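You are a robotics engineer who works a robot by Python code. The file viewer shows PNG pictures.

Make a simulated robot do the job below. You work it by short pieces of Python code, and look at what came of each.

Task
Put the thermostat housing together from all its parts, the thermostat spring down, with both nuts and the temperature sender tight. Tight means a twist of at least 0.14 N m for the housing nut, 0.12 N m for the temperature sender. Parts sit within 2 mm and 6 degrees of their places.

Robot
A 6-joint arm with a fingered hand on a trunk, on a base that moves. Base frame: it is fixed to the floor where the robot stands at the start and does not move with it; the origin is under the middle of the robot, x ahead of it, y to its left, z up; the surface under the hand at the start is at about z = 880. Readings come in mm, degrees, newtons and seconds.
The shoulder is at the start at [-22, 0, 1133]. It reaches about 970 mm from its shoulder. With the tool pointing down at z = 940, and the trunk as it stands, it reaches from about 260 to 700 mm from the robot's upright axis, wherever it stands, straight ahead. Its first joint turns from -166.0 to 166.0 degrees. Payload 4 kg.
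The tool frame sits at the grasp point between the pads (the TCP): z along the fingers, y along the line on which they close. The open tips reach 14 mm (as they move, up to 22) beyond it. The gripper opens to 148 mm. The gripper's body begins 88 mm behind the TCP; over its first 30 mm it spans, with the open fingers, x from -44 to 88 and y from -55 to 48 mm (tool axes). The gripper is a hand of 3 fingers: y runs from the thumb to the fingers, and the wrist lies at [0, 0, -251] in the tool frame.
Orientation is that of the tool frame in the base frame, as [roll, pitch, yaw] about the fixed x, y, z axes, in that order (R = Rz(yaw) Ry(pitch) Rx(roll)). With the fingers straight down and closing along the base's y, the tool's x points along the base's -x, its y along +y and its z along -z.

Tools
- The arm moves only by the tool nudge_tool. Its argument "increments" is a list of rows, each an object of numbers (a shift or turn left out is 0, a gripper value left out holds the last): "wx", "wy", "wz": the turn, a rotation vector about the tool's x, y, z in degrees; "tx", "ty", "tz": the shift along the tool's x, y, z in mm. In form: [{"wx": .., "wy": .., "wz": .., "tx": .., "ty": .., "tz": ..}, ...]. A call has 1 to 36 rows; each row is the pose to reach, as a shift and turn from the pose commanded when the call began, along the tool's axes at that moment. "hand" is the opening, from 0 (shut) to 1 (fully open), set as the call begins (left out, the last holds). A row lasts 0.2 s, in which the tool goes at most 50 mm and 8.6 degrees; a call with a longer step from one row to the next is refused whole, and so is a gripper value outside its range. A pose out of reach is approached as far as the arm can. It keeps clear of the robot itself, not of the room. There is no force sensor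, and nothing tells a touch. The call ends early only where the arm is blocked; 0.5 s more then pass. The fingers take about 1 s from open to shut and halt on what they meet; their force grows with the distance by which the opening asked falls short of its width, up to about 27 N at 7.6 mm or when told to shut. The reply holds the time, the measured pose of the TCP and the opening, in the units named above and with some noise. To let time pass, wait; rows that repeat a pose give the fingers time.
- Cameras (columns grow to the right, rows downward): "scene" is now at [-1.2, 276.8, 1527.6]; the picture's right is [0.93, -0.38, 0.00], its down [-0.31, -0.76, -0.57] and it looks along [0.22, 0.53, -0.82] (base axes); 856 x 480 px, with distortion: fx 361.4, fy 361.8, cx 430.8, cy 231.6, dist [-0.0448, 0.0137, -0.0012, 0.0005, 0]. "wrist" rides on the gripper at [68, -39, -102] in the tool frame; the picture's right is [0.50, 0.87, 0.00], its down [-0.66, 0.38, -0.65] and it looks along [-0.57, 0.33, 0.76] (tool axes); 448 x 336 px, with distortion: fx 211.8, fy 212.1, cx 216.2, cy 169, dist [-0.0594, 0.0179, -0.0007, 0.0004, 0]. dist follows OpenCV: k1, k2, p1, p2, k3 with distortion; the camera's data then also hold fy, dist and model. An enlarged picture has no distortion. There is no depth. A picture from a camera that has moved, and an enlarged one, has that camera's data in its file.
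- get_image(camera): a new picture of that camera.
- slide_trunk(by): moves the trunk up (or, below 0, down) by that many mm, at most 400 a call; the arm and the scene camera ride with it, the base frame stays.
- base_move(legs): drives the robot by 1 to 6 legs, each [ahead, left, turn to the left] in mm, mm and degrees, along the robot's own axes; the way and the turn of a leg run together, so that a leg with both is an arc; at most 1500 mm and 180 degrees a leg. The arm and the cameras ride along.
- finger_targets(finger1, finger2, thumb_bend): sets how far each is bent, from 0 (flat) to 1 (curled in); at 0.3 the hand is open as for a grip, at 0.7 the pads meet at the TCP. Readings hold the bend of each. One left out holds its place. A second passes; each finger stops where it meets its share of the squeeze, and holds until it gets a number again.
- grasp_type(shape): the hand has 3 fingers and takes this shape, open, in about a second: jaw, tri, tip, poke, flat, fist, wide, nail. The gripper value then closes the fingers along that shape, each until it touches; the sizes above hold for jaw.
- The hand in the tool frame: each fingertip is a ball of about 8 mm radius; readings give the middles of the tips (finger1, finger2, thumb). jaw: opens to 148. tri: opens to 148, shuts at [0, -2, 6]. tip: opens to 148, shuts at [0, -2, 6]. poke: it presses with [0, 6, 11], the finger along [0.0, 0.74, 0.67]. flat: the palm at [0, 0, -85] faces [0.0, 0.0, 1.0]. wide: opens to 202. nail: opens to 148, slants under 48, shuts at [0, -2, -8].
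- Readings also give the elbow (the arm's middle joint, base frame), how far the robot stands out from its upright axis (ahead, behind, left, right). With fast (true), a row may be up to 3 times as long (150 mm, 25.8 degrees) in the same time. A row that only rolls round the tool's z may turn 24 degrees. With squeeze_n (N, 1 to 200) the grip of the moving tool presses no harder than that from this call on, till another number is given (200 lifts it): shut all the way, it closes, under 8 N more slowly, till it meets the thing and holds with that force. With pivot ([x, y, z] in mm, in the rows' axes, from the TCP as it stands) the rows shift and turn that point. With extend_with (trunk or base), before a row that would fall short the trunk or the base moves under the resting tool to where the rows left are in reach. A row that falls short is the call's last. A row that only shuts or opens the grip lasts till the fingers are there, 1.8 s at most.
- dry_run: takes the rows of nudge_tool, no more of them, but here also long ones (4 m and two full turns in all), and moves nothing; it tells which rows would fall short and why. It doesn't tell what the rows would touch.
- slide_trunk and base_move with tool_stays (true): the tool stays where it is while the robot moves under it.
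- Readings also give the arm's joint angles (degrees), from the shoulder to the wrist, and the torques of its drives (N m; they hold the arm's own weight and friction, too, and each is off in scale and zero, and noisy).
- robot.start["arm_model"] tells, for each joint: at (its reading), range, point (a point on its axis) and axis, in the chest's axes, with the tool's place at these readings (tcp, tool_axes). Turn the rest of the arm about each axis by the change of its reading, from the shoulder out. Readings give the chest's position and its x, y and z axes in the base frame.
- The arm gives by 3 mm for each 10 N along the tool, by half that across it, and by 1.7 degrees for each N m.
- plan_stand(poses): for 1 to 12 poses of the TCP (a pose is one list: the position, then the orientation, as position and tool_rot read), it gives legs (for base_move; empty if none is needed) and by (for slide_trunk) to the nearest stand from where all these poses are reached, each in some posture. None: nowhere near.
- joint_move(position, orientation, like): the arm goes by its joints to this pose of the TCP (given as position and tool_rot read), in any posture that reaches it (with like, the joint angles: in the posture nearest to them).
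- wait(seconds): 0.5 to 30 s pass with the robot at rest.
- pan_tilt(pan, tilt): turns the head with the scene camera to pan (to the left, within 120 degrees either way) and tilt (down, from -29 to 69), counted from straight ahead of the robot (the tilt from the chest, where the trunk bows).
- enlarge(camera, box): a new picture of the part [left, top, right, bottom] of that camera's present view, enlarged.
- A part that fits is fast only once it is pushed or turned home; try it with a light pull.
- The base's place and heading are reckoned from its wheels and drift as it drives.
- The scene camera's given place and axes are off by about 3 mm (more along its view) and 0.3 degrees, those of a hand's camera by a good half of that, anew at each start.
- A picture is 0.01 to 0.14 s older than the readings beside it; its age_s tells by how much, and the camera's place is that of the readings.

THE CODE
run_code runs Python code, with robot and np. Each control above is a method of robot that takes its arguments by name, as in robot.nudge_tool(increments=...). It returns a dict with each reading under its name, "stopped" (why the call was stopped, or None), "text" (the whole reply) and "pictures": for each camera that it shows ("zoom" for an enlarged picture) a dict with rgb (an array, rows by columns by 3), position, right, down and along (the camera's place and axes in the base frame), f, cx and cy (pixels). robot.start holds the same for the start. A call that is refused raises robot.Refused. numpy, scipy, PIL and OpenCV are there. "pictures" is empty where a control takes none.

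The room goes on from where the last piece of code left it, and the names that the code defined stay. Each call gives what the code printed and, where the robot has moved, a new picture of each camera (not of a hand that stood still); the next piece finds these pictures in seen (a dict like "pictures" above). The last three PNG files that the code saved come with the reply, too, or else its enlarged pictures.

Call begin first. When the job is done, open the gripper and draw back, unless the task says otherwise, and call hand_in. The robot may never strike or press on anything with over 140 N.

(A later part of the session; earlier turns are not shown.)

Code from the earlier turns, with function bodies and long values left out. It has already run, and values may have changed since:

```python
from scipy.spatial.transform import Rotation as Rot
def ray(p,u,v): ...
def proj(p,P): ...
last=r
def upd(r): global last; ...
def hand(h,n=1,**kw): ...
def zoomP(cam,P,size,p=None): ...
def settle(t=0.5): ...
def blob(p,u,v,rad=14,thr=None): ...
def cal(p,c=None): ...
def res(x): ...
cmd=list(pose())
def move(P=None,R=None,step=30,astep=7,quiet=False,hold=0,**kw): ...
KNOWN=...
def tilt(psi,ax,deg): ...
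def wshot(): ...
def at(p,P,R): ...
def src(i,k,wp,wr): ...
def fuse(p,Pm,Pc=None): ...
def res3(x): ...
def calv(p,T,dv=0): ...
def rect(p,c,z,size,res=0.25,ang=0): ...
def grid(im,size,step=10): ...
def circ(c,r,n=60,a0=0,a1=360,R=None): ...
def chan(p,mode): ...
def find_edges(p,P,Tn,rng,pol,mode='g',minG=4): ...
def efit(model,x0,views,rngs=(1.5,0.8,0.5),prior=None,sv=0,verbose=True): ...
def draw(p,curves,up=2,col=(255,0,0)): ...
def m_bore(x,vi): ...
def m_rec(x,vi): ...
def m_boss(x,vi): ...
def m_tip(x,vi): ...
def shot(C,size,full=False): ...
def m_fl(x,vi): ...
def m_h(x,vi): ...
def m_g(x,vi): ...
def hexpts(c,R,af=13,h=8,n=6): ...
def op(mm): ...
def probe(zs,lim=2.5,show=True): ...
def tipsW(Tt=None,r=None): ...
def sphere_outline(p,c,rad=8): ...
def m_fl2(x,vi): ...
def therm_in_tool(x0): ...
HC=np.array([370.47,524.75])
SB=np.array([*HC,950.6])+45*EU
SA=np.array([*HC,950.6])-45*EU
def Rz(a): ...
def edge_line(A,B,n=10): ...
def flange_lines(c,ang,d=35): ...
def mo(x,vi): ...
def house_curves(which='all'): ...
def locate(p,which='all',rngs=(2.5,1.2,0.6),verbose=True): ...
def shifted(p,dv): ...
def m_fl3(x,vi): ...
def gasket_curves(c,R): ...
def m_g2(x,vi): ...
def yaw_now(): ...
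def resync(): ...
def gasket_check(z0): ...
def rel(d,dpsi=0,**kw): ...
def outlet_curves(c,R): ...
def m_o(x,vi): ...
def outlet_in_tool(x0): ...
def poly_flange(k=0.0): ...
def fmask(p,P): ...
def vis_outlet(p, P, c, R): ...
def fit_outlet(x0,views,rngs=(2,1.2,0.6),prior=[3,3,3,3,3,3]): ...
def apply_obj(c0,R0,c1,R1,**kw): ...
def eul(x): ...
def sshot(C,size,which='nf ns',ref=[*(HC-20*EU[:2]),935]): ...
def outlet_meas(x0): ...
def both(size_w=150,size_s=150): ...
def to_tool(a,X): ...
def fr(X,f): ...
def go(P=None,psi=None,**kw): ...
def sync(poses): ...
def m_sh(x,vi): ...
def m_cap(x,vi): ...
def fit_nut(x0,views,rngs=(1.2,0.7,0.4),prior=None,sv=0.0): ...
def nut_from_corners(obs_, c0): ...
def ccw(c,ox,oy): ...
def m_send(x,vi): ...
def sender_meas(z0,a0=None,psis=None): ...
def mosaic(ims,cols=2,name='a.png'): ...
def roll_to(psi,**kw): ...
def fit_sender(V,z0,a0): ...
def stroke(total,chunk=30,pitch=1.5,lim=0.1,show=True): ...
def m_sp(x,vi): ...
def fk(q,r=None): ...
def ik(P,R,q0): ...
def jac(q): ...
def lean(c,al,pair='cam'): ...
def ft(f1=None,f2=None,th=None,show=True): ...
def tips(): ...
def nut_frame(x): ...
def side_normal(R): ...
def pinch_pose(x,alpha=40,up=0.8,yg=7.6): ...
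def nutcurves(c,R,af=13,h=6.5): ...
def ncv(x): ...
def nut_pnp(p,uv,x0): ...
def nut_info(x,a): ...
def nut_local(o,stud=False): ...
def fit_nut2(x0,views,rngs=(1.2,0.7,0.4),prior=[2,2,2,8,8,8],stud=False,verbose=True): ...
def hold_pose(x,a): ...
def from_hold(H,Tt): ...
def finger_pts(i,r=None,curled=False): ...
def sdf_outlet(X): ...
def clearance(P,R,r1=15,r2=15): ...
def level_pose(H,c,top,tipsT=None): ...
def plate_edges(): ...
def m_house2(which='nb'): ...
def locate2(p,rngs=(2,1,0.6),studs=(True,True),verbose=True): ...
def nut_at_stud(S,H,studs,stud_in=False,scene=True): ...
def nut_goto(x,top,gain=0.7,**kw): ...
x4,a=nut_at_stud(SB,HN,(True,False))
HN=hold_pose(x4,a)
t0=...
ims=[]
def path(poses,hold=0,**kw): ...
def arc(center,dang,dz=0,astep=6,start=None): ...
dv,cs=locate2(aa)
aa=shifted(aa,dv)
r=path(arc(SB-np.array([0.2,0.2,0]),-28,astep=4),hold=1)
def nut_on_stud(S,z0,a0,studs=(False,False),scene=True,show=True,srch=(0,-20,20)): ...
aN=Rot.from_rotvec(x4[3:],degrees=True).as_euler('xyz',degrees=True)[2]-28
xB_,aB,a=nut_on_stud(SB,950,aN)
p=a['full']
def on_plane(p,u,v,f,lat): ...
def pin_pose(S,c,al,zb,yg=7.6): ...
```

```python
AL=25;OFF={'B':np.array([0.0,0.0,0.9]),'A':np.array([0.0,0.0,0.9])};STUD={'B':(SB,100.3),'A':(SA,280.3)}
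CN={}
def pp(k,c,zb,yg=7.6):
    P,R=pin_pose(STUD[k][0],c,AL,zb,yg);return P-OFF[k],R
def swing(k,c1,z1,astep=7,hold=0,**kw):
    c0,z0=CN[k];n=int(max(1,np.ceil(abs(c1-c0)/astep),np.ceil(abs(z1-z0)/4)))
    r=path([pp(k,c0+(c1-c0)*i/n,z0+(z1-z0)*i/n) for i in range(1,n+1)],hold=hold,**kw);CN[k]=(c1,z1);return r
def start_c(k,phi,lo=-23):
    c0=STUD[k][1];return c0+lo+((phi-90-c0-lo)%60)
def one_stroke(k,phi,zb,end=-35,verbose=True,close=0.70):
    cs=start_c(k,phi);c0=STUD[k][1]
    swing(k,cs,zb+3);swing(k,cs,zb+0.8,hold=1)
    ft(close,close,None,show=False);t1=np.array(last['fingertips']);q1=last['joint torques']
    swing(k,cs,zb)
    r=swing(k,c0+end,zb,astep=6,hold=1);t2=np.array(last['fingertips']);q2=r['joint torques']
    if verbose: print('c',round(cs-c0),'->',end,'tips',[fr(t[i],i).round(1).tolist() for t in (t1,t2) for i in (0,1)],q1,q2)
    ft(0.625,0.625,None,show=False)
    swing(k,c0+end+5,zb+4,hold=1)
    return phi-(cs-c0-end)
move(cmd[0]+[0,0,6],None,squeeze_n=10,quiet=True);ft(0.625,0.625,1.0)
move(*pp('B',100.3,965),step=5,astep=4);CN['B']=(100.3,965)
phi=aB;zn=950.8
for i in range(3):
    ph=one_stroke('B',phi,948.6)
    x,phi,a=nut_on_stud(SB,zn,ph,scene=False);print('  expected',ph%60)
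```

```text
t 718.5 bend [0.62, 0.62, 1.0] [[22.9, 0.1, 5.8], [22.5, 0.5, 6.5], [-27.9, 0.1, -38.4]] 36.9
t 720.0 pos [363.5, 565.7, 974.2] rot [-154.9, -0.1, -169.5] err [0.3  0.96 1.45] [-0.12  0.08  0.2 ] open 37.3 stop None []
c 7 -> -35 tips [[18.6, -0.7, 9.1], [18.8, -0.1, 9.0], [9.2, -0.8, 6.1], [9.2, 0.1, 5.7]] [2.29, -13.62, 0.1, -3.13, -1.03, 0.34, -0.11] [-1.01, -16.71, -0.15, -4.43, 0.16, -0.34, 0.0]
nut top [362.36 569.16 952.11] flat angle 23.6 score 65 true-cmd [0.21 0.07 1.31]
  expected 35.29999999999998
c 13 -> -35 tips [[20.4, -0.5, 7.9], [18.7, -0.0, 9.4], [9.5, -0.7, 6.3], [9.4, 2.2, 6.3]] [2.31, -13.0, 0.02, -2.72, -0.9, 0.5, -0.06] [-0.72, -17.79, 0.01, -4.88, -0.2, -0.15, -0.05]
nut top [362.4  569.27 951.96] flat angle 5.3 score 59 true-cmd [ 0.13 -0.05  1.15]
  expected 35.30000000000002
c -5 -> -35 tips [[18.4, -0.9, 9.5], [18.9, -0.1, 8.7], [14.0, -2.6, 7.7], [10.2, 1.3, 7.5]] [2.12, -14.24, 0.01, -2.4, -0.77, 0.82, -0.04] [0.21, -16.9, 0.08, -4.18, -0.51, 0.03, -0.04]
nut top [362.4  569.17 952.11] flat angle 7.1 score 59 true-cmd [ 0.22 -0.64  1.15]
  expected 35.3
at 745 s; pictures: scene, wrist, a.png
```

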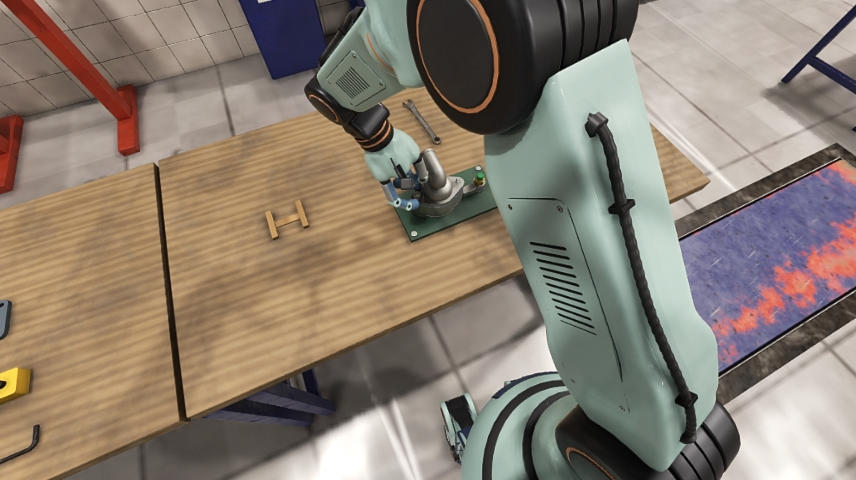

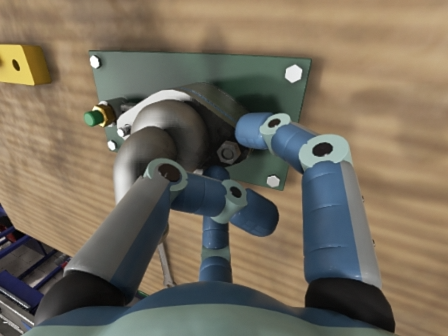

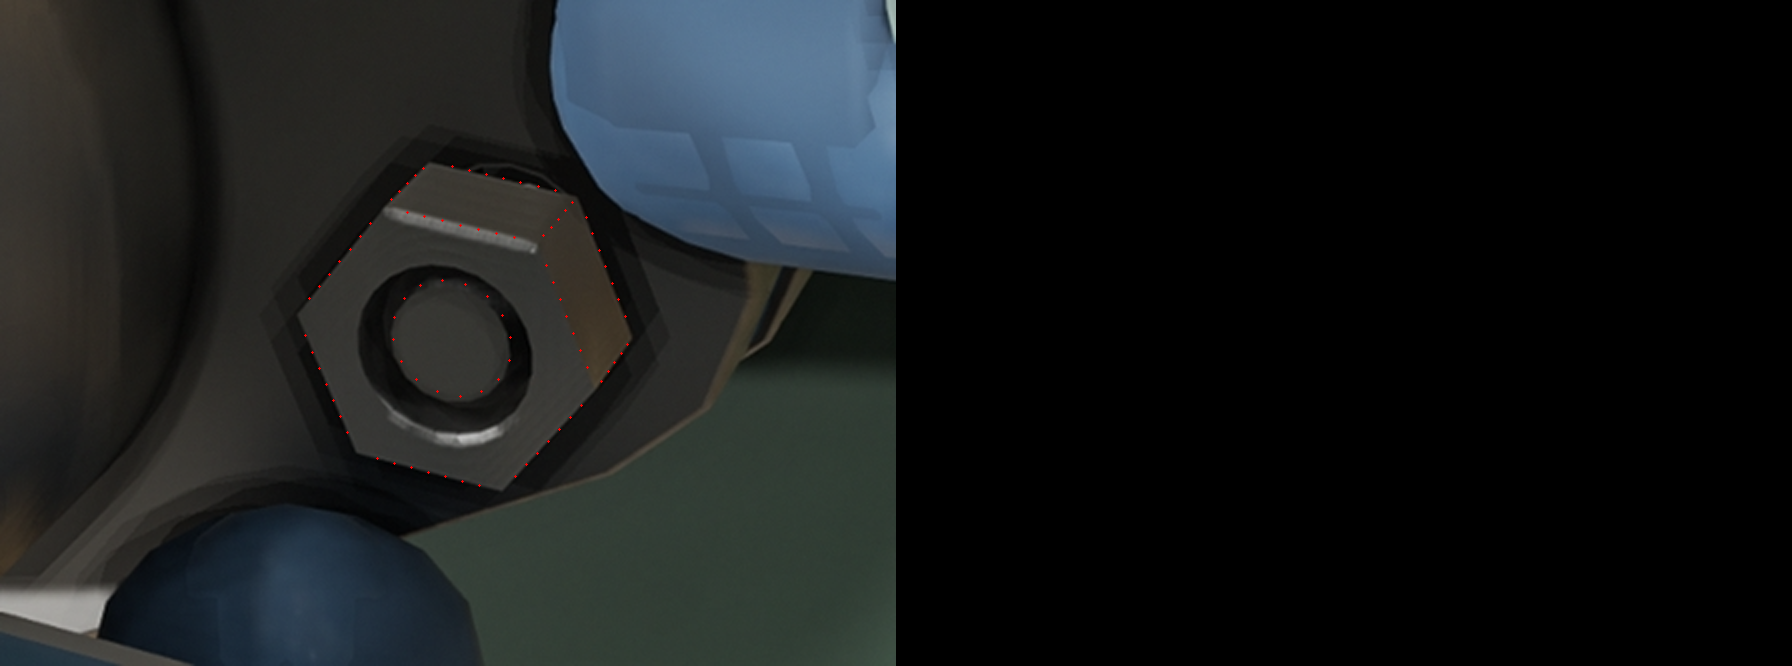

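```python
k='B';c0=100.3;cs=start_c(k,phi,lo=-23);print(cs-c0)
move(None,None,squeeze_n=6,quiet=True)
ims=[]
def snap(k,z=949): 
    S=STUD[k][0];p=shot([*S[:2],z],36);return p
swing(k,cs,954);swing(k,cs,950,hold=1);tips();print(last['joint torques']);ims.append(snap(k)['rgb'])
ft(0.685,0.685,None);settle();tips();print(last['joint torques']);ims.append(snap(k)['rgb'])
for dc in (-10,-20,-32):
    swing(k,cs+dc,950,astep=5,hold=1);tips();print(last['joint torques']);ims.append(snap(k)['rgb'])
ft(0.625,0.625,None);settle();tips();ims.append(snap(k)['rgb'])
x,phi2,a=nut_on_stud(SB,952,phi-32,scene=False,show=False)
mosaic(ims,3,'a.png')
```

```text
-3.213002616053643
t 748.1 bend [0.62, 0.62, 1.0] [[22.7, -0.2, 6.0], [22.9, -0.9, 6.3], [-27.5, -0.0, -39.2]] 37.7
[-0.47, -17.05, 0.04, -4.59, -0.35, 0.29, -0.05]
t 749.4 bend [0.64, 0.63, 1.0] [[18.8, -0.7, 7.1], [19.6, 0.6, 7.6], [-27.5, -0.0, -39.2]] 37.7
t 749.9 bend [0.63, 0.63, 1.0] [[17.9, -0.0, 7.8], [19.8, -0.3, 7.7], [-28.3, -0.2, -38.2]] 37.7
[0.71, -15.85, 0.03, -3.71, -0.52, 0.6, -0.03]
t 751.0 bend [0.67, 0.66, 1.0] [[13.5, -1.4, 6.6], [14.6, 0.6, 5.3], [-27.4, 0.1, -39.0]] 37.2
[0.48, -16.56, -0.1, -4.03, -0.5, 0.31, 0.01]
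t 752.1 bend [0.67, 0.68, 1.0] [[12.6, 0.2, 5.7], [11.6, -0.7, 5.7], [-27.1, -0.5, -39.2]] 36.1
[-0.16, -17.58, 0.04, -3.89, -0.18, 0.61, -0.07]
t 753.4 bend [0.67, 0.68, 1.0] [[12.6, 0.2, 5.7], [12.3, 0.1, 6.8], [-27.0, 0.1, -41.6]] 39.0
[-0.3, -18.2, -0.01, -3.79, -0.24, 0.67, -0.09]
t 754.8 bend [0.63, 0.64, 1.0] [[20.4, -0.8, 6.1], [18.7, 1.2, 5.0], [-28.0, -0.2, -41.7]] 38.9
t 755.3 bend [0.62, 0.63, 1.0] [[22.0, -0.2, 6.5], [22.0, 0.1, 5.3], [-28.7, -0.2, -39.3]] 37.1
nut top [362.27 569.11 951.8 ] flat angle 38.6 score 66 true-cmd [0.32 0.34 1.88]
at 755 s; pictures: scene, wrist, a.png
```

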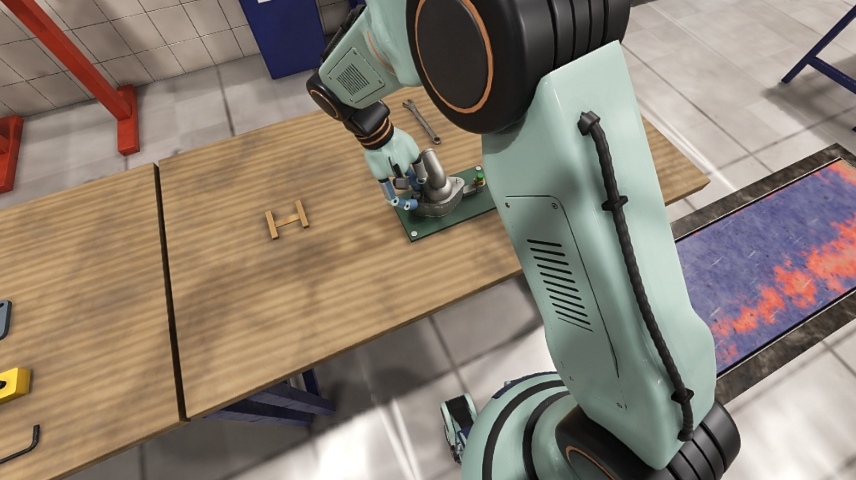

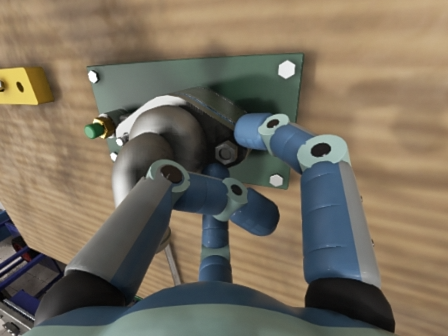

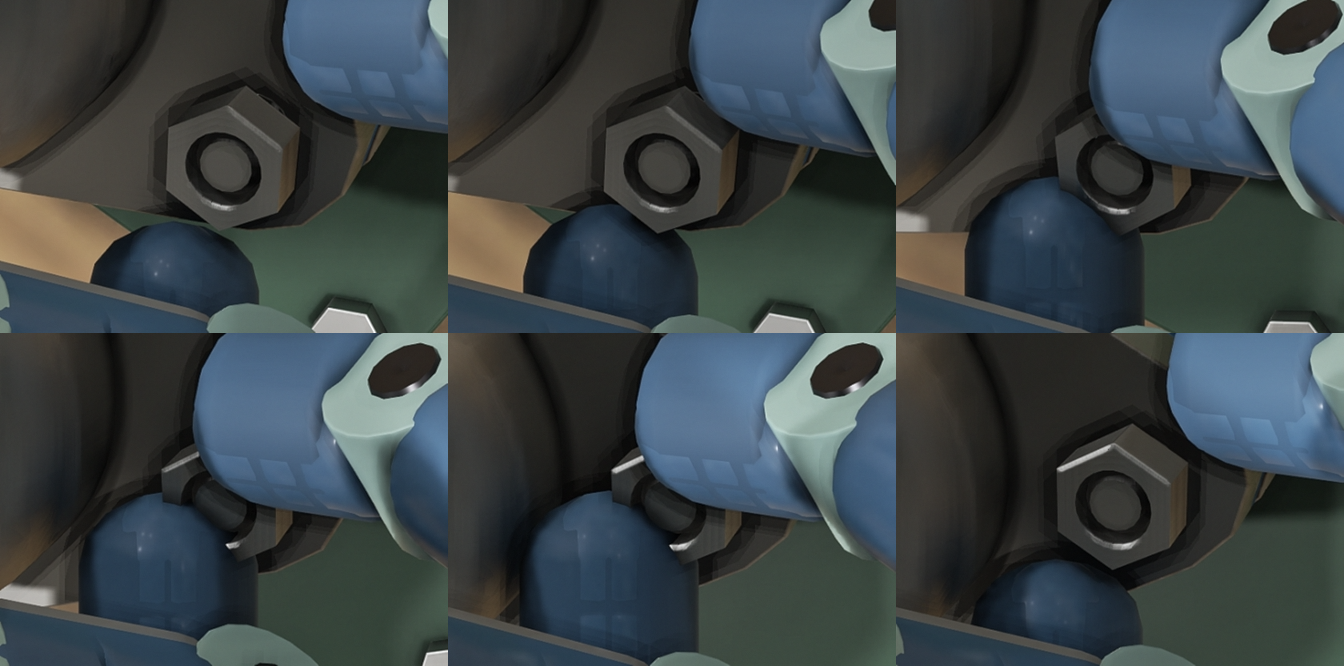

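```python
def one_stroke(k,phi,zb,end=-34,verbose=True,close=0.665):
    cs=start_c(k,phi);c0=STUD[k][1]
    swing(k,cs,zb+3);swing(k,cs,zb,hold=1)
    q0=last['joint torques']
    ft(close,close,None,show=False);t1=np.array(last['fingertips']);q1=last['joint torques']
    r=swing(k,c0+end,zb,astep=6,hold=1);t2=np.array(last['fingertips']);q2=r['joint torques']
    if verbose: print('c',round(cs-c0),'->',end,'tips',[fr(t[i],i)[[0,2]].round(1).tolist() for t in (t1,t2) for i in (0,1)],'j2',q0[1],q1[1],q2[1],'j7',q0[6],q1[6],q2[6])
    ft(0.625,0.625,None,show=False)
    swing(k,c0+end+8,zb+4,hold=1)
    return cs-c0-end
phi=phi2;TURN={'B':0,'A':0};LOG={'B':[],'A':[]}
def run_strokes(k,n,zb,zn,**kw):
    global phi
    for i in range(n):
        d=one_stroke(k,phi,zb,**kw)
        x,p2,a=nut_on_stud(STUD[k][0],zn,phi-d,scene=False,show=(i==n-1))
        dd=(phi-p2-d+40)%60-40+d;TURN[k]+=dd;LOG[k].append((TURN[k],x[2]));print('   turned',round(dd,1),'total',round(TURN[k]));phi=p2
        if d>40 and dd<d*0.5: print('nut lags');break
run_strokes('B',6,949.3,951.5)
```

```text
c 28 -> -34 tips [[15.3, 4.8], [18.1, 8.0], [14.9, 5.6], [15.9, 5.1]] j2 -13.45 -15.21 -17.23 j7 -0.02 0.0 -0.05
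nut top [362.37 569.22 951.84] flat angle 44.2 score 66 true-cmd [0.21 0.15 0.92]
   turned 54.5 total 54
c 34 -> -34 tips [[14.3, 6.1], [17.3, 7.2], [15.1, 5.9], [14.8, 5.5]] j2 -13.49 -14.36 -16.94 j7 -0.04 -0.01 -0.06
nut top [362.42 569.14 951.65] flat angle 37.9 score 68 true-cmd [-0.06 -0.04  0.68]
   turned 66.3 total 121
c 28 -> -34 tips [[14.5, 5.2], [18.4, 6.7], [15.9, 6.0], [16.5, 6.3]] j2 -13.41 -14.62 -17.03 j7 -0.04 -0.04 0.01
nut top [362.22 569.17 952.  ] flat angle 44.2 score 66 true-cmd [-0.49 -0.05  1.15]
   turned 53.7 total 174
c 34 -> -34 tips [[15.0, 5.1], [18.0, 7.2], [14.8, 5.4], [16.3, 5.8]] j2 -13.12 -14.88 -16.84 j7 -0.03 -0.02 -0.06
nut top [362.21 569.1  951.72] flat angle 41.1 score 69 true-cmd [-0.28 -0.28  0.85]
   turned 63.1 total 238
c 31 -> -34 tips [[14.8, 4.6], [17.8, 5.6], [16.7, 5.4], [15.7, 6.0]] j2 -13.64 -14.45 -16.34 j7 -0.03 -0.04 -0.07
nut top [362.21 569.14 951.8 ] flat angle 41.0 score 69 true-cmd [-0.42 -0.31  0.93]
   turned 60.1 total 298
c 31 -> -34 tips [[14.5, 4.8], [18.9, 7.5], [14.5, 4.8], [16.0, 5.2]] j2 -13.33 -14.49 -16.71 j7 -0.02 -0.02 -0.05
nut top [362.29 569.13 951.92] flat angle 39.9 score 70 true-cmd [-0.59 -0.1   0.63]
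   turned 61.1 total 359
at 814 s; pictures: scene, wrist, a.png
```

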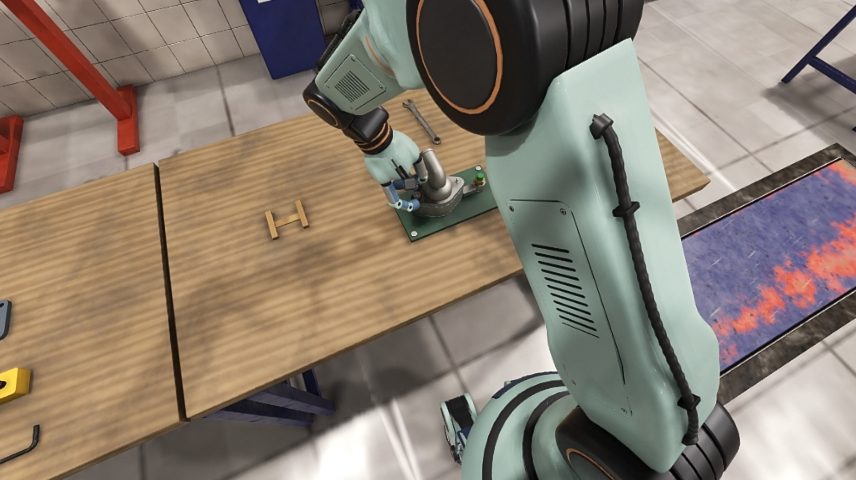

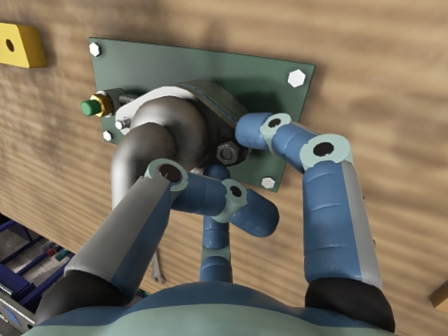

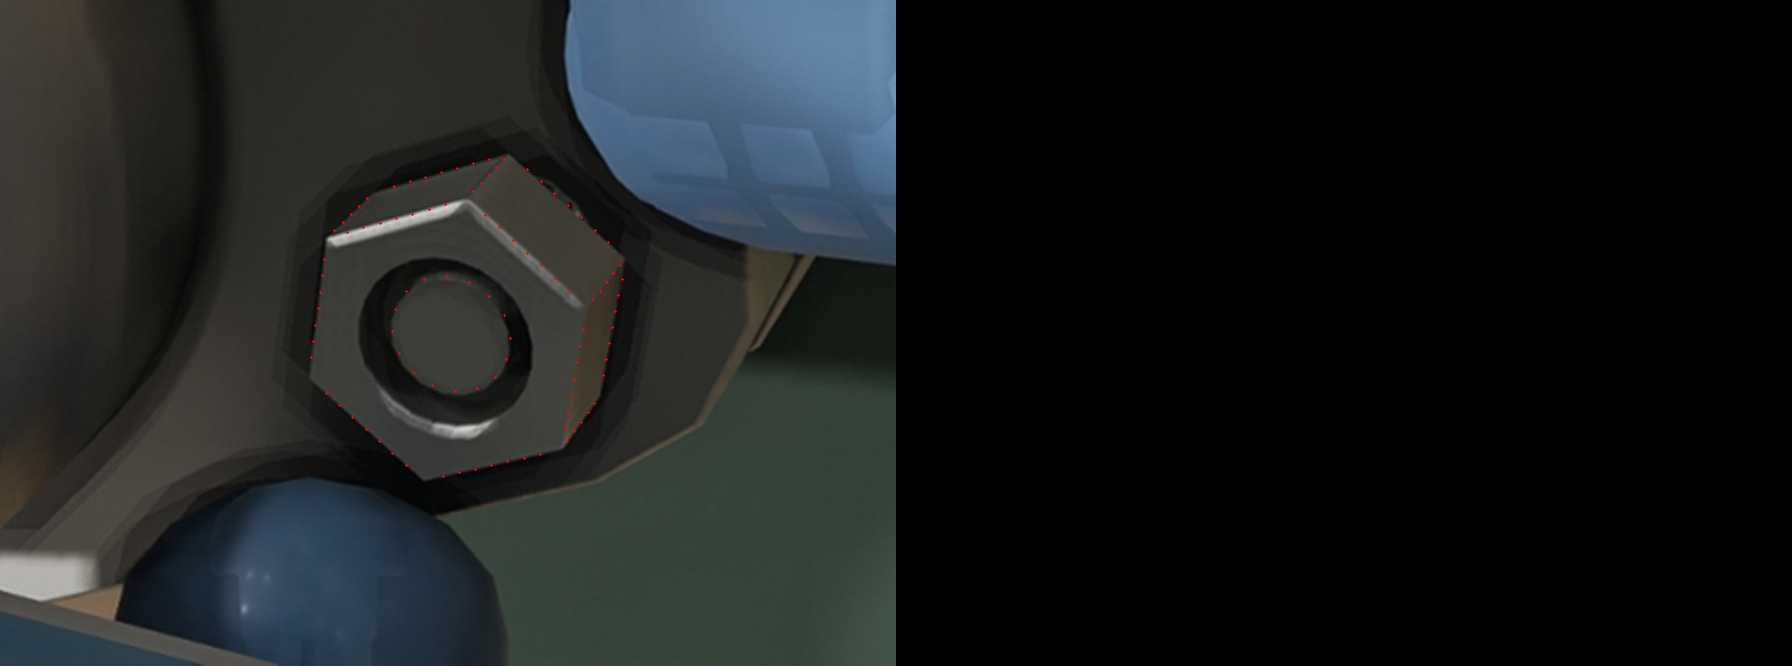

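```python
k='B';c0=100.3;cs=start_c(k,phi);print(cs-c0)
ims=[]
swing(k,cs,955);swing(k,cs,951.5,hold=1);tips();print(last['joint torques']);ims.append(snap(k)['rgb'])
ft(0.675,0.675,None);settle();tips();print(last['joint torques']);ims.append(snap(k)['rgb'])
for zb in (950.5,949.5):
    swing(k,cs,zb,hold=1);tips();print(last['joint torques'])
ims.append(snap(k)['rgb'])
for dc in (-20,-45):
    swing(k,cs+dc,949.3,astep=5,hold=1);tips();print(last['joint torques']);ims.append(snap(k)['rgb'])
ft(0.625,0.625,None);settle();tips();swing(k,c0-26,953.3,hold=1);ims.append(snap(k)['rgb'])
x,phi,a=nut_on_stud(SB,952,phi-45,scene=False,show=False)
mosaic(ims,3,'a.png')
```

```text
29.6272402188426
t 817.1 bend [0.62, 0.62, 1.0] [[22.8, -0.8, 5.6], [22.1, 0.2, 6.4], [-27.7, -0.3, -39.4]] 36.9
[-0.09, -14.85, -0.01, -4.27, -0.29, 0.16, -0.06]
t 818.4 bend [0.65, 0.65, 1.0] [[17.4, -0.5, 6.1], [16.8, 0.5, 5.3], [-27.7, -0.3, -39.4]] 36.5
t 818.9 bend [0.66, 0.66, 1.0] [[14.9, -0.6, 5.9], [14.5, 0.3, 5.6], [-27.7, -0.3, -39.4]] 36.5
[0.04, -14.93, -0.1, -4.21, -0.36, 0.4, -0.04]
t 819.8 bend [0.68, 0.68, 1.0] [[12.5, -0.7, 6.6], [12.4, -0.1, 5.6], [-27.7, -0.3, -39.4]] 35.4
[-0.12, -15.25, -0.12, -3.88, -0.31, 0.24, -0.03]
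t 820.8 bend [0.66, 0.66, 1.0] [[14.7, -0.2, 5.2], [15.0, 0.1, 6.7], [-27.9, -0.3, -40.5]] 37.6
[0.65, -13.92, -0.04, -3.64, -0.41, 0.37, -0.04]
t 822.5 bend [0.66, 0.66, 1.0] [[14.7, -0.2, 5.2], [15.0, 0.1, 6.7], [-27.7, -0.2, -39.9]] 37.0
[0.93, -14.2, -0.18, -2.61, -0.27, 0.75, -0.06]
t 824.6 bend [0.66, 0.66, 1.0] [[14.7, -0.2, 5.2], [15.0, 0.1, 6.7], [-27.6, -0.4, -40.3]] 37.7
[0.53, -15.85, -0.11, -3.09, -0.33, 0.64, -0.05]
t 826.2 bend [0.62, 0.63, 1.0] [[22.7, -0.2, 6.0], [20.8, 0.9, 4.0], [-27.9, 0.3, -40.0]] 37.8
t 826.7 bend [0.62, 0.61, 1.0] [[22.2, 0.1, 6.3], [23.9, -0.3, 6.1], [-28.2, -0.2, -39.2]] 36.7
nut top [362.48 569.14 951.32] flat angle 56.1 score 65 true-cmd [-0.34 -0.21  1.07]
at 828 s; pictures: scene, wrist, a.png
```

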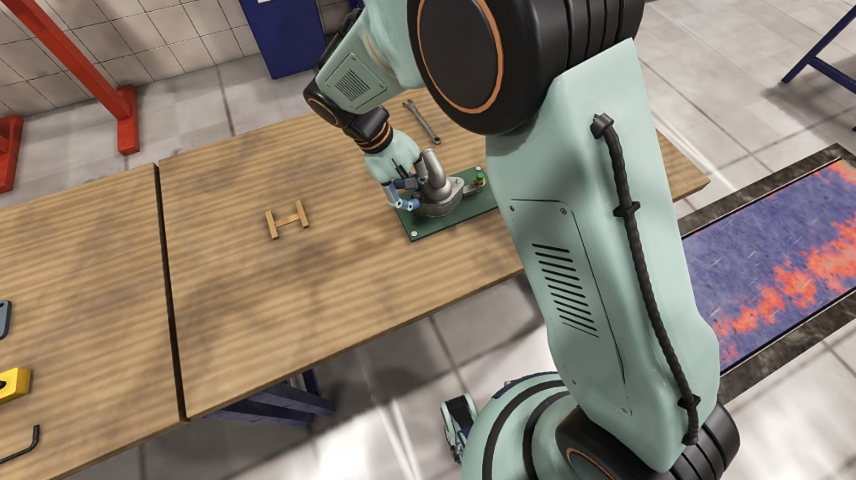

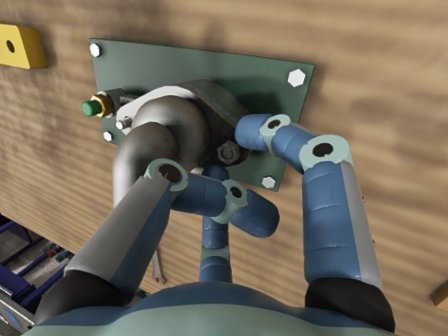

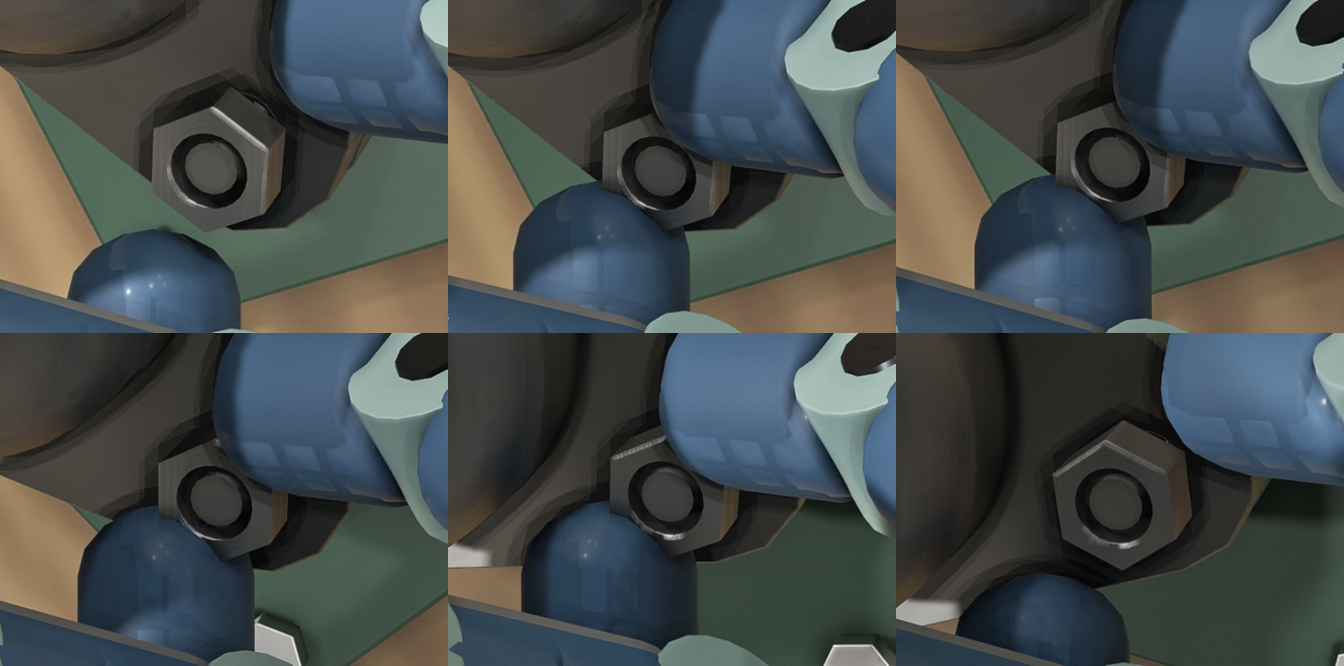

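```python
import inspect
print(LOG)
print(last['text'])
x,p2,a=nut_on_stud(SB,951,phi,scene=True)
```

```text
{'B': [(np.float64(54.45325736342514), np.float64(951.8358356577301)), (np.float64(120.77006894140317), np.float64(951.6459467561291)), (np.float64(174.4303337920624), np.float64(951.9966196184769)), (np.float64(237.51228633589398), np.float64(951.7233583967013)), (np.float64(297.5840338292396), np.float64(951.7962016450144)), (np.float64(358.70113780845884), np.float64(951.9230156746788))], 'A': []}
time_s: 827.6
position: [360.5, 564.6, 962.9]
tool_rot: [-155.2, 0.0, 164.2]
opening: 36.7
shape: fingers
bend: [0.62, 0.62, 0.99]
fingertips: [[19.2, 11.2, 6.3], [-19.7, 11.0, 6.3], [-0.2, 28.2, -39.2]]
joint angles: [-23.3, 31.4, 0.0, 96.7, -24.1, 64.3, -36.0]
joint torques: [-0.47, -18.04, 0.01, -4.52, -0.38, 0.37, -0.07]
elbow: [144.1, 548.5, 1406.8]
joints allow a turn about the tool's z of: [200.0, -130.0]
trunk travel left (down, up): [-282.0, 35.0]
robot x, y, heading: [-80.1, 454.5, 0.4]
stands out: [528.0, 272.0, 348.0, 260.0]
chest position: [-129.5, 455.5, 1138.1]
chest axes: [[0.9922, 0.0081, -0.124], [-0.0081, 1.0, 0.0], [0.124, 0.001, 0.9923]]
head pan, tilt: [-14.9, 59.9]
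nut top [362.5  569.16 951.37] flat angle 56.1 score 71 true-cmd [-0.34 -0.21  1.08]
at 828 s; pictures: a.png
```

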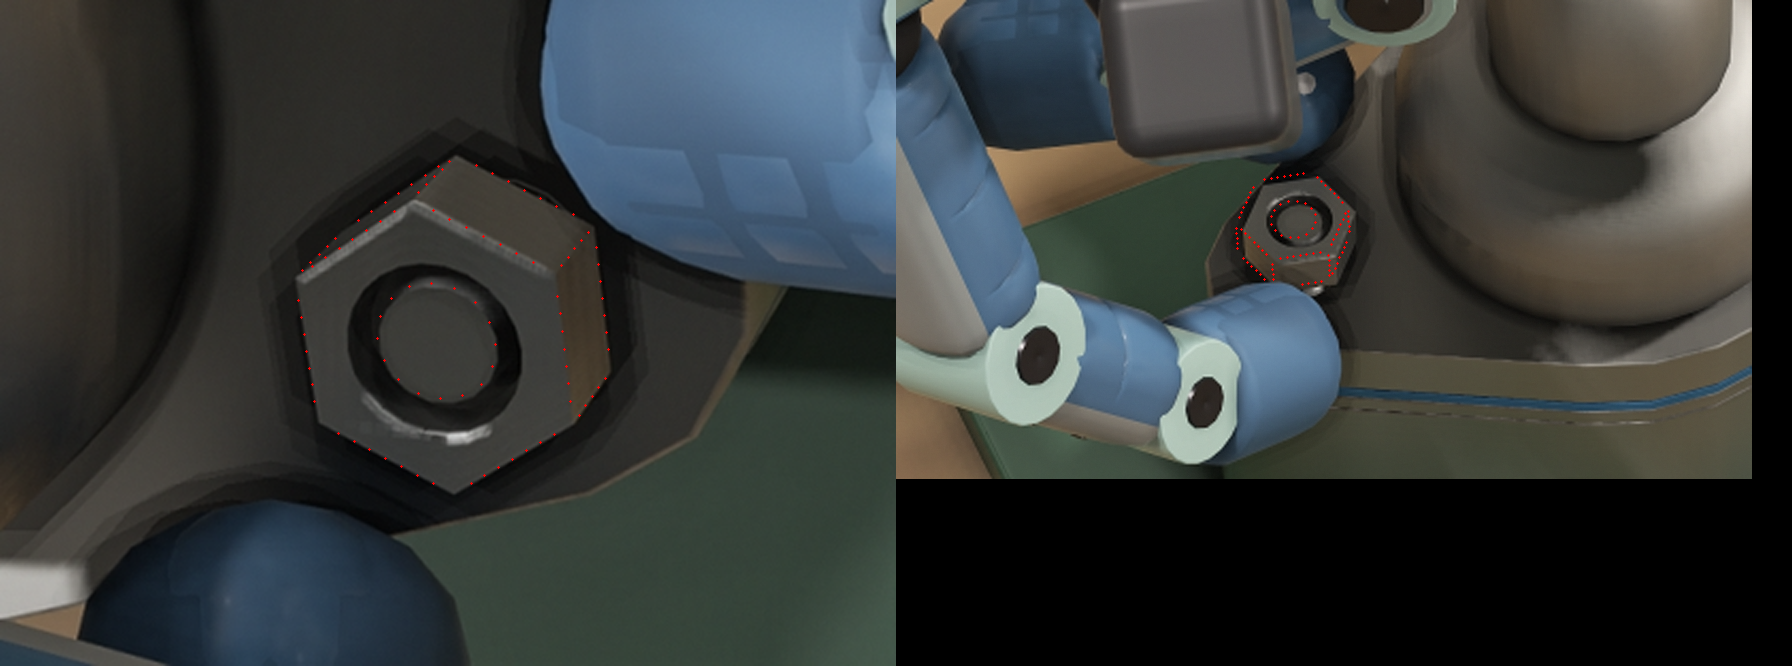

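```python
def one_stroke(k,phi,zb,end=-34,verbose=True,close=0.675,push=2.0):
    cs=start_c(k,phi);c0=STUD[k][1]
    swing(k,cs,zb+push+2);swing(k,cs,zb+push,hold=1)
    q0=last['joint torques']
    ft(close,close,None,show=False);t1=np.array(last['fingertips']);q1=last['joint torques']
    if push: swing(k,cs,zb,hold=1)
    q1b=last['joint torques']
    r=swing(k,c0+end,zb,astep=6,hold=1);t2=np.array(last['fingertips']);q2=r['joint torques']
    if verbose: print('c',round(cs-c0),'->',end,'tips',[fr(t[i],i)[[0,2]].round(1).tolist() for t in (t1,t2) for i in (0,1)],'j2',q0[1],q1[1],q1b[1],q2[1],'j7',q0[6],q1[6],q1b[6],q2[6])
    ft(0.625,0.625,None,show=False)
    swing(k,c0+end+8,zb+4,hold=1)
    return cs-c0-end
run_strokes('B',3,949.3,951.2)
```

```text
c -14 -> -34 tips [[16.2, 6.2], [17.2, 6.0], [14.9, 6.1], [15.0, 6.5]] j2 -17.46 -17.07 -15.45 -16.69 j7 -0.05 -0.02 -0.05 -0.04
nut top [362.4  569.33 951.38] flat angle 39.7 score 74 true-cmd [-0.28 -0.68  0.41]
   turned 16.5 total 375
c 29 -> -34 tips [[16.6, 5.7], [19.4, 7.8], [14.8, 6.9], [14.5, 6.8]] j2 -14.39 -15.01 -13.44 -16.61 j7 -0.05 -0.04 -0.07 -0.07
nut top [362.42 569.12 951.41] flat angle 38.4 score 74 true-cmd [-0.43 -0.66  1.19]
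   turned 61.3 total 436
c 28 -> -34 tips [[16.5, 6.0], [17.2, 6.1], [15.1, 5.8], [14.6, 5.5]] j2 -14.47 -14.79 -13.47 -16.76 j7 -0.08 -0.02 -0.06 -0.05
nut top [362.37 569.08 951.15] flat angle 38.8 score 76 true-cmd [-0.43 -0.77  1.67]
   turned 59.6 total 496
at 856 s; pictures: scene, wrist, a.png
```

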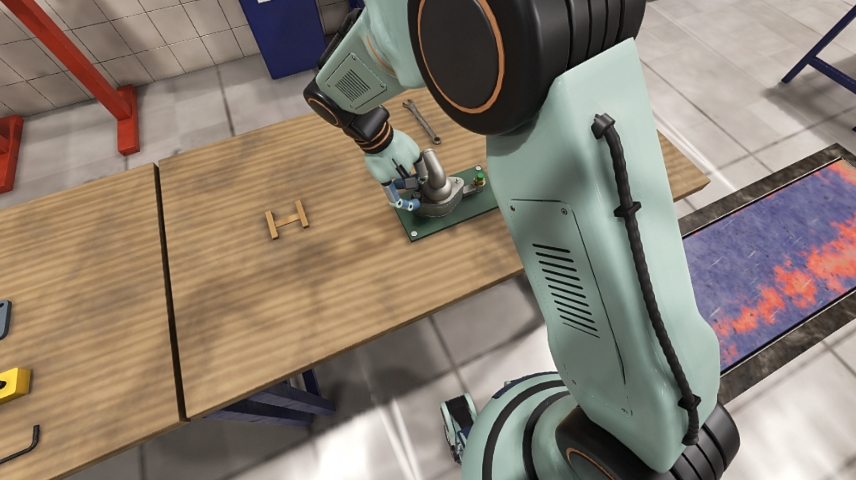

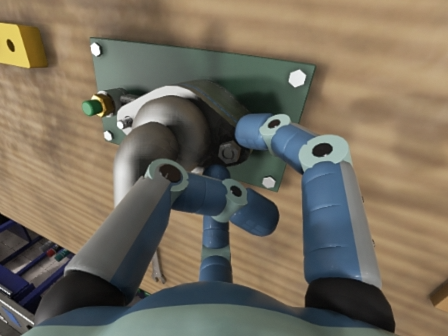

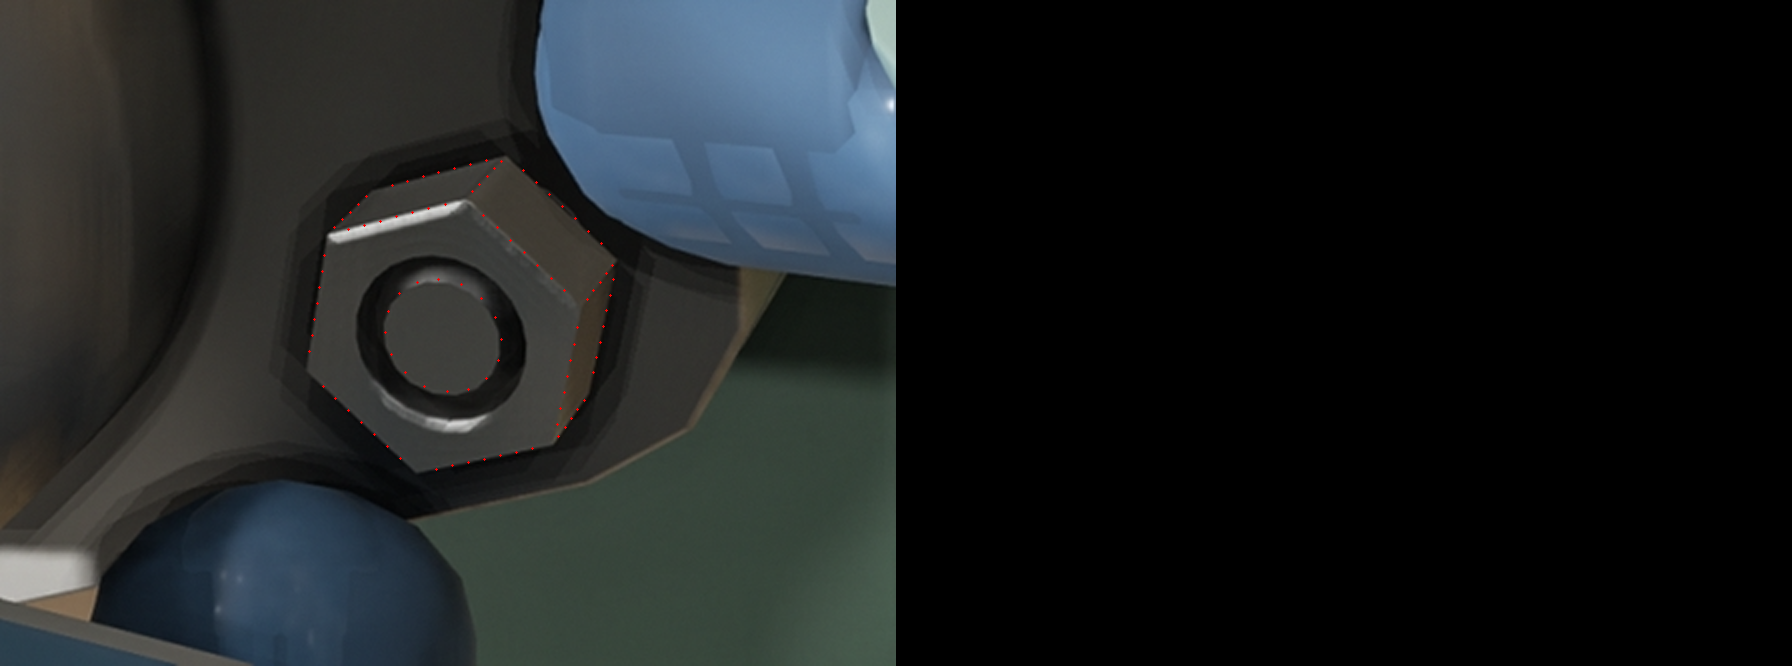

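```python
run_strokes('B',6,949.0,950.8)
```

```text
c 29 -> -34 tips [[16.4, 5.9], [17.1, 5.7], [14.8, 6.0], [14.8, 6.5]] j2 -14.32 -14.47 -13.62 -16.3 j7 -0.03 -0.04 -0.08 -0.08
nut top [362.37 569.04 950.97] flat angle 37.6 score 73 true-cmd [ 0.12 -0.92  1.16]
   turned 61.2 total 557
c 27 -> -34 tips [[17.6, 5.6], [17.1, 6.2], [14.8, 6.3], [14.9, 5.8]] j2 -14.37 -15.02 -13.55 -16.25 j7 -0.04 -0.02 -0.04 -0.07
nut top [362.41 569.19 950.51] flat angle 38.6 score 74 true-cmd [-0.56 -0.35  0.81]
   turned 59.1 total 616
c 28 -> -34 tips [[17.0, 5.9], [19.6, 6.7], [14.8, 5.9], [14.9, 5.9]] j2 -14.13 -15.07 -13.87 -15.88 j7 -0.02 -0.02 -0.02 -0.04
nut top [362.4  569.12 950.48] flat angle 37.1 score 71 true-cmd [ 0.12 -0.73  0.63]
   turned 61.5 total 678
c 27 -> -34 tips [[16.4, 5.7], [19.8, 6.7], [14.6, 7.1], [14.7, 6.1]] j2 -14.38 -15.03 -14.08 -16.55 j7 -0.05 -0.03 -0.08 -0.04
nut top [362.28 569.05 950.91] flat angle 42.9 score 75 true-cmd [ 0.09 -1.65  1.23]
   turned 54.2 total 732
c 33 -> -34 tips [[16.3, 5.5], [18.9, 6.9], [14.6, 5.6], [14.3, 5.7]] j2 -14.07 -14.44 -13.77 -16.65 j7 -0.07 -0.02 0.02 -0.06
nut top [362.35 569.25 950.41] flat angle 42.3 score 77 true-cmd [-0.43 -0.77  0.64]
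   turned 60.6 total 793
c 32 -> -34 tips [[16.5, 5.7], [18.4, 6.7], [14.6, 5.3], [15.2, 6.2]] j2 -13.94 -14.74 -13.84 -16.79 j7 -0.01 -0.05 -0.05 -0.05
nut top [362.42 569.24 950.25] flat angle 39.2 score 75 true-cmd [-0.3  -1.19  0.76]
   turned 63.1 total 856
at 919 s; pictures: scene, wrist, a.png
```

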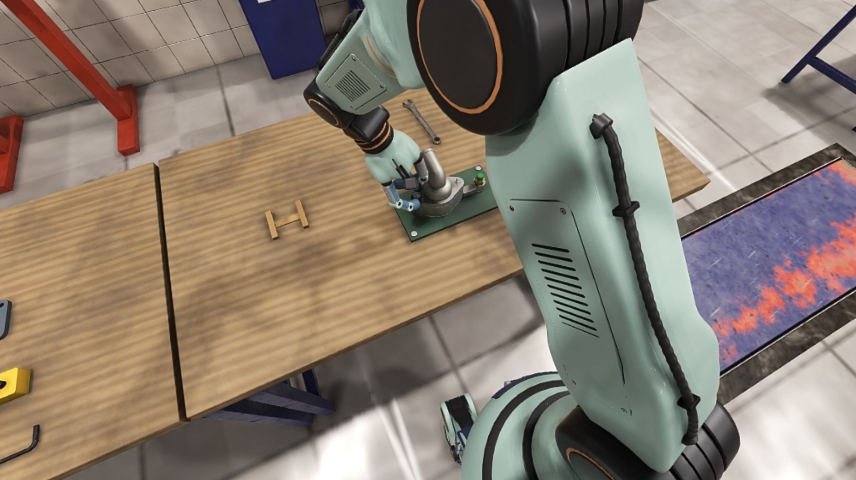

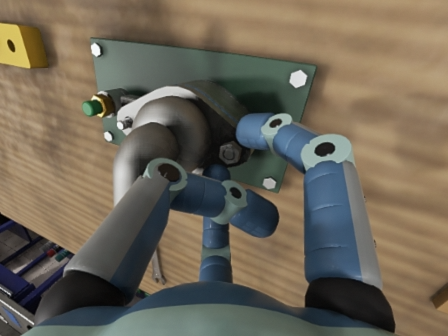

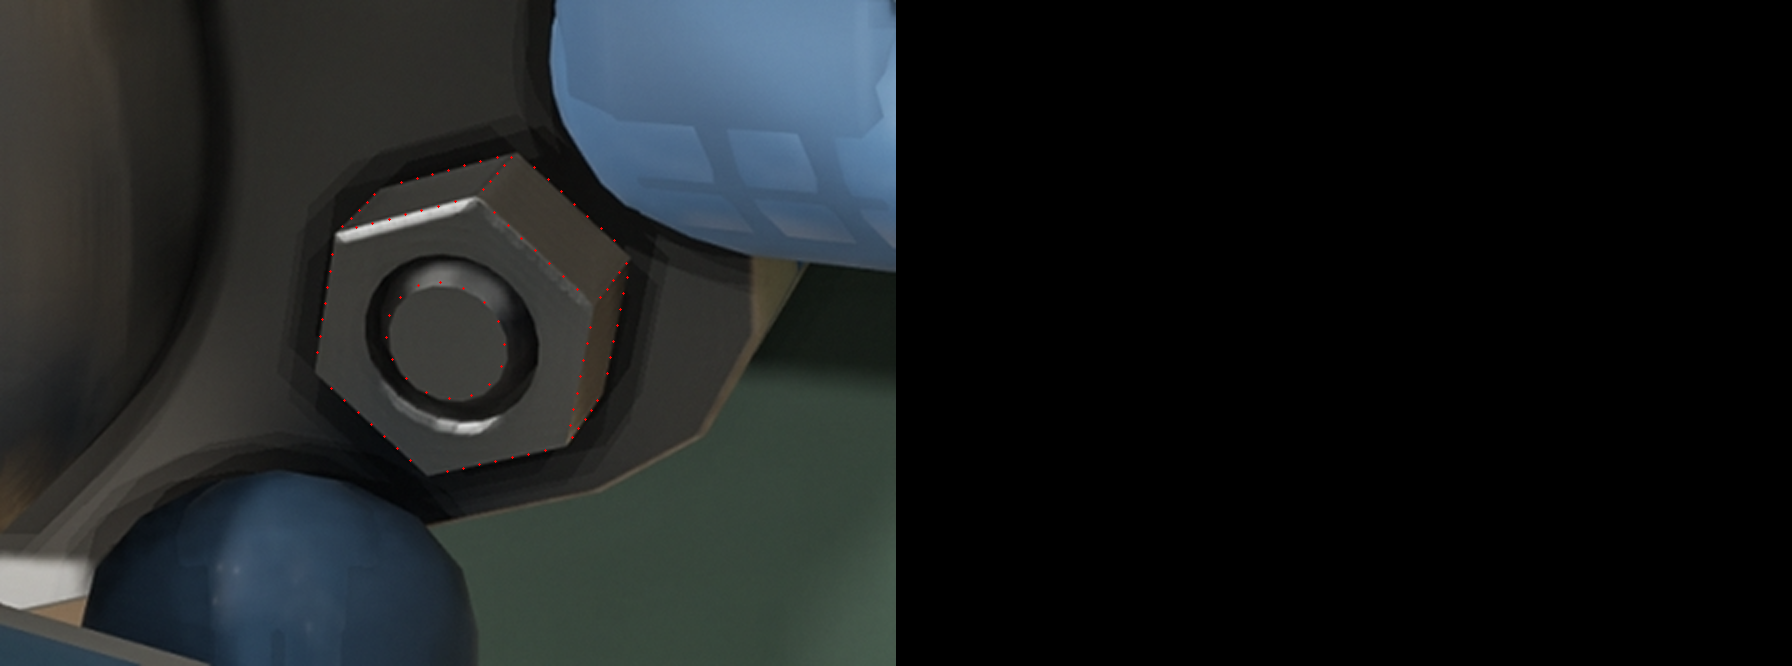

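```python
run_strokes('B',6,948.6,949.8,push=1.0)
run_strokes('B',6,948.4,948.8,push=1.0)
```

```text
c 29 -> -34 tips [[15.5, 5.0], [19.1, 7.1], [14.7, 6.3], [15.0, 6.3]] j2 -13.89 -14.95 -13.77 -16.21 j7 -0.03 -0.03 -0.01 -0.07
nut top [362.34 569.07 950.52] flat angle 39.5 score 75 true-cmd [ 0.   -0.8   1.11]
   turned 59.7 total 915
c 29 -> -34 tips [[14.8, 6.2], [18.1, 7.8], [15.1, 5.7], [13.7, 6.4]] j2 -13.78 -14.55 -12.91 -15.6 j7 -0.04 -0.01 -0.04 -0.05
nut top [362.3  569.06 950.58] flat angle 38.2 score 76 true-cmd [ 0.55 -0.94  1.37]
   turned 61.3 total 977
c 28 -> -34 tips [[15.4, 4.6], [19.0, 7.2], [14.0, 6.1], [14.2, 5.8]] j2 -13.55 -14.71 -13.89 -16.57 j7 -0.05 -0.02 -0.01 -0.04
nut top [362.3  569.2  950.73] flat angle 40.7 score 76 true-cmd [-0.31 -1.51  1.28]
   turned 57.5 total 1034
c 30 -> -34 tips [[15.3, 5.1], [19.4, 6.9], [15.1, 6.1], [14.8, 6.2]] j2 -13.65 -15.03 -13.58 -15.94 j7 -0.03 -0.03 -0.05 -0.07
nut top [362.32 569.16 950.52] flat angle 36.7 score 76 true-cmd [-0.24 -1.77  1.35]
   turned 64.0 total 1098
c 26 -> -34 tips [[15.1, 4.1], [19.3, 6.6], [14.5, 5.4], [15.0, 5.6]] j2 -13.89 -15.21 -13.49 -16.45 j7 -0.03 -0.03 -0.07 -0.05
nut top [362.32 569.18 950.6 ] flat angle 43.3 score 78 true-cmd [ 0.15 -1.13  0.9 ]
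   turned 53.4 total 1152
c 33 -> -34 tips [[14.9, 5.0], [19.7, 7.4], [14.3, 5.6], [14.6, 6.0]] j2 -13.49 -14.78 -13.43 -16.14 j7 -0.03 -0.01 -0.08 -0.07
nut top [362.23 569.16 950.77] flat angle 38.4 score 75 true-cmd [ 0.   -1.58  1.49]
   turned 64.9 total 1216
c 28 -> -34 tips [[14.6, 4.7], [19.9, 6.4], [14.4, 6.1], [14.7, 5.9]] j2 -13.5 -14.29 -13.6 -15.9 j7 -0.02 0.0 -0.02 -0.05
nut top [362.4  569.09 950.49] flat angle 40.5 score 75 true-cmd [-0.05 -1.84  1.33]
   turned 58.0 total 1274
c 30 -> -34 tips [[15.7, 5.5], [19.0, 6.0], [14.7, 5.8], [14.5, 6.0]] j2 -13.59 -14.63 -13.3 -16.35 j7 -0.04 -0.02 -0.06 -0.06
nut top [362.39 569.12 950.58] flat angle 41.4 score 72 true-cmd [ 0.25 -2.    1.39]
   turned 59.0 total 1333
c 31 -> -34 tips [[14.5, 6.0], [19.0, 6.9], [15.3, 5.9], [14.6, 6.2]] j2 -13.54 -14.09 -13.58 -16.23 j7 -0.04 0.01 -0.04 -0.04
nut top [362.43 569.17 950.56] flat angle 36.4 score 74 true-cmd [ 0.38 -1.71  1.58]
   turned 65.0 total 1398
c 26 -> -34 tips [[14.7, 4.6], [19.3, 7.5], [14.6, 6.1], [13.3, 6.3]] j2 -13.94 -14.96 -13.26 -15.18 j7 -0.03 0.0 -0.08 -0.05
nut top [362.39 569.08 950.53] flat angle 39.4 score 72 true-cmd [-0.49 -2.08  1.85]
   turned 57.1 total 1455
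c 29 -> -34 tips [[14.7, 5.0], [19.8, 7.2], [14.5, 6.2], [14.9, 6.0]] j2 -13.97 -14.65 -13.59 -15.94 j7 -0.02 -0.05 -0.03 0.03
nut top [362.42 569.12 950.77] flat angle 41.7 score 70 true-cmd [-0.04 -2.07  1.66]
   turned 57.7 total 1513
c 31 -> -34 tips [[15.4, 4.9], [19.8, 7.6], [14.9, 6.3], [15.1, 6.3]] j2 -13.69 -14.93 -13.14 -16.23 j7 -0.03 -0.02 -0.07 -0.05
nut top [362.33 569.04 951.  ] flat angle 38.9 score 76 true-cmd [-0.18 -1.89  1.51]
   turned 62.8 total 1576
at 1047 s; pictures: scene, wrist, a.png
```

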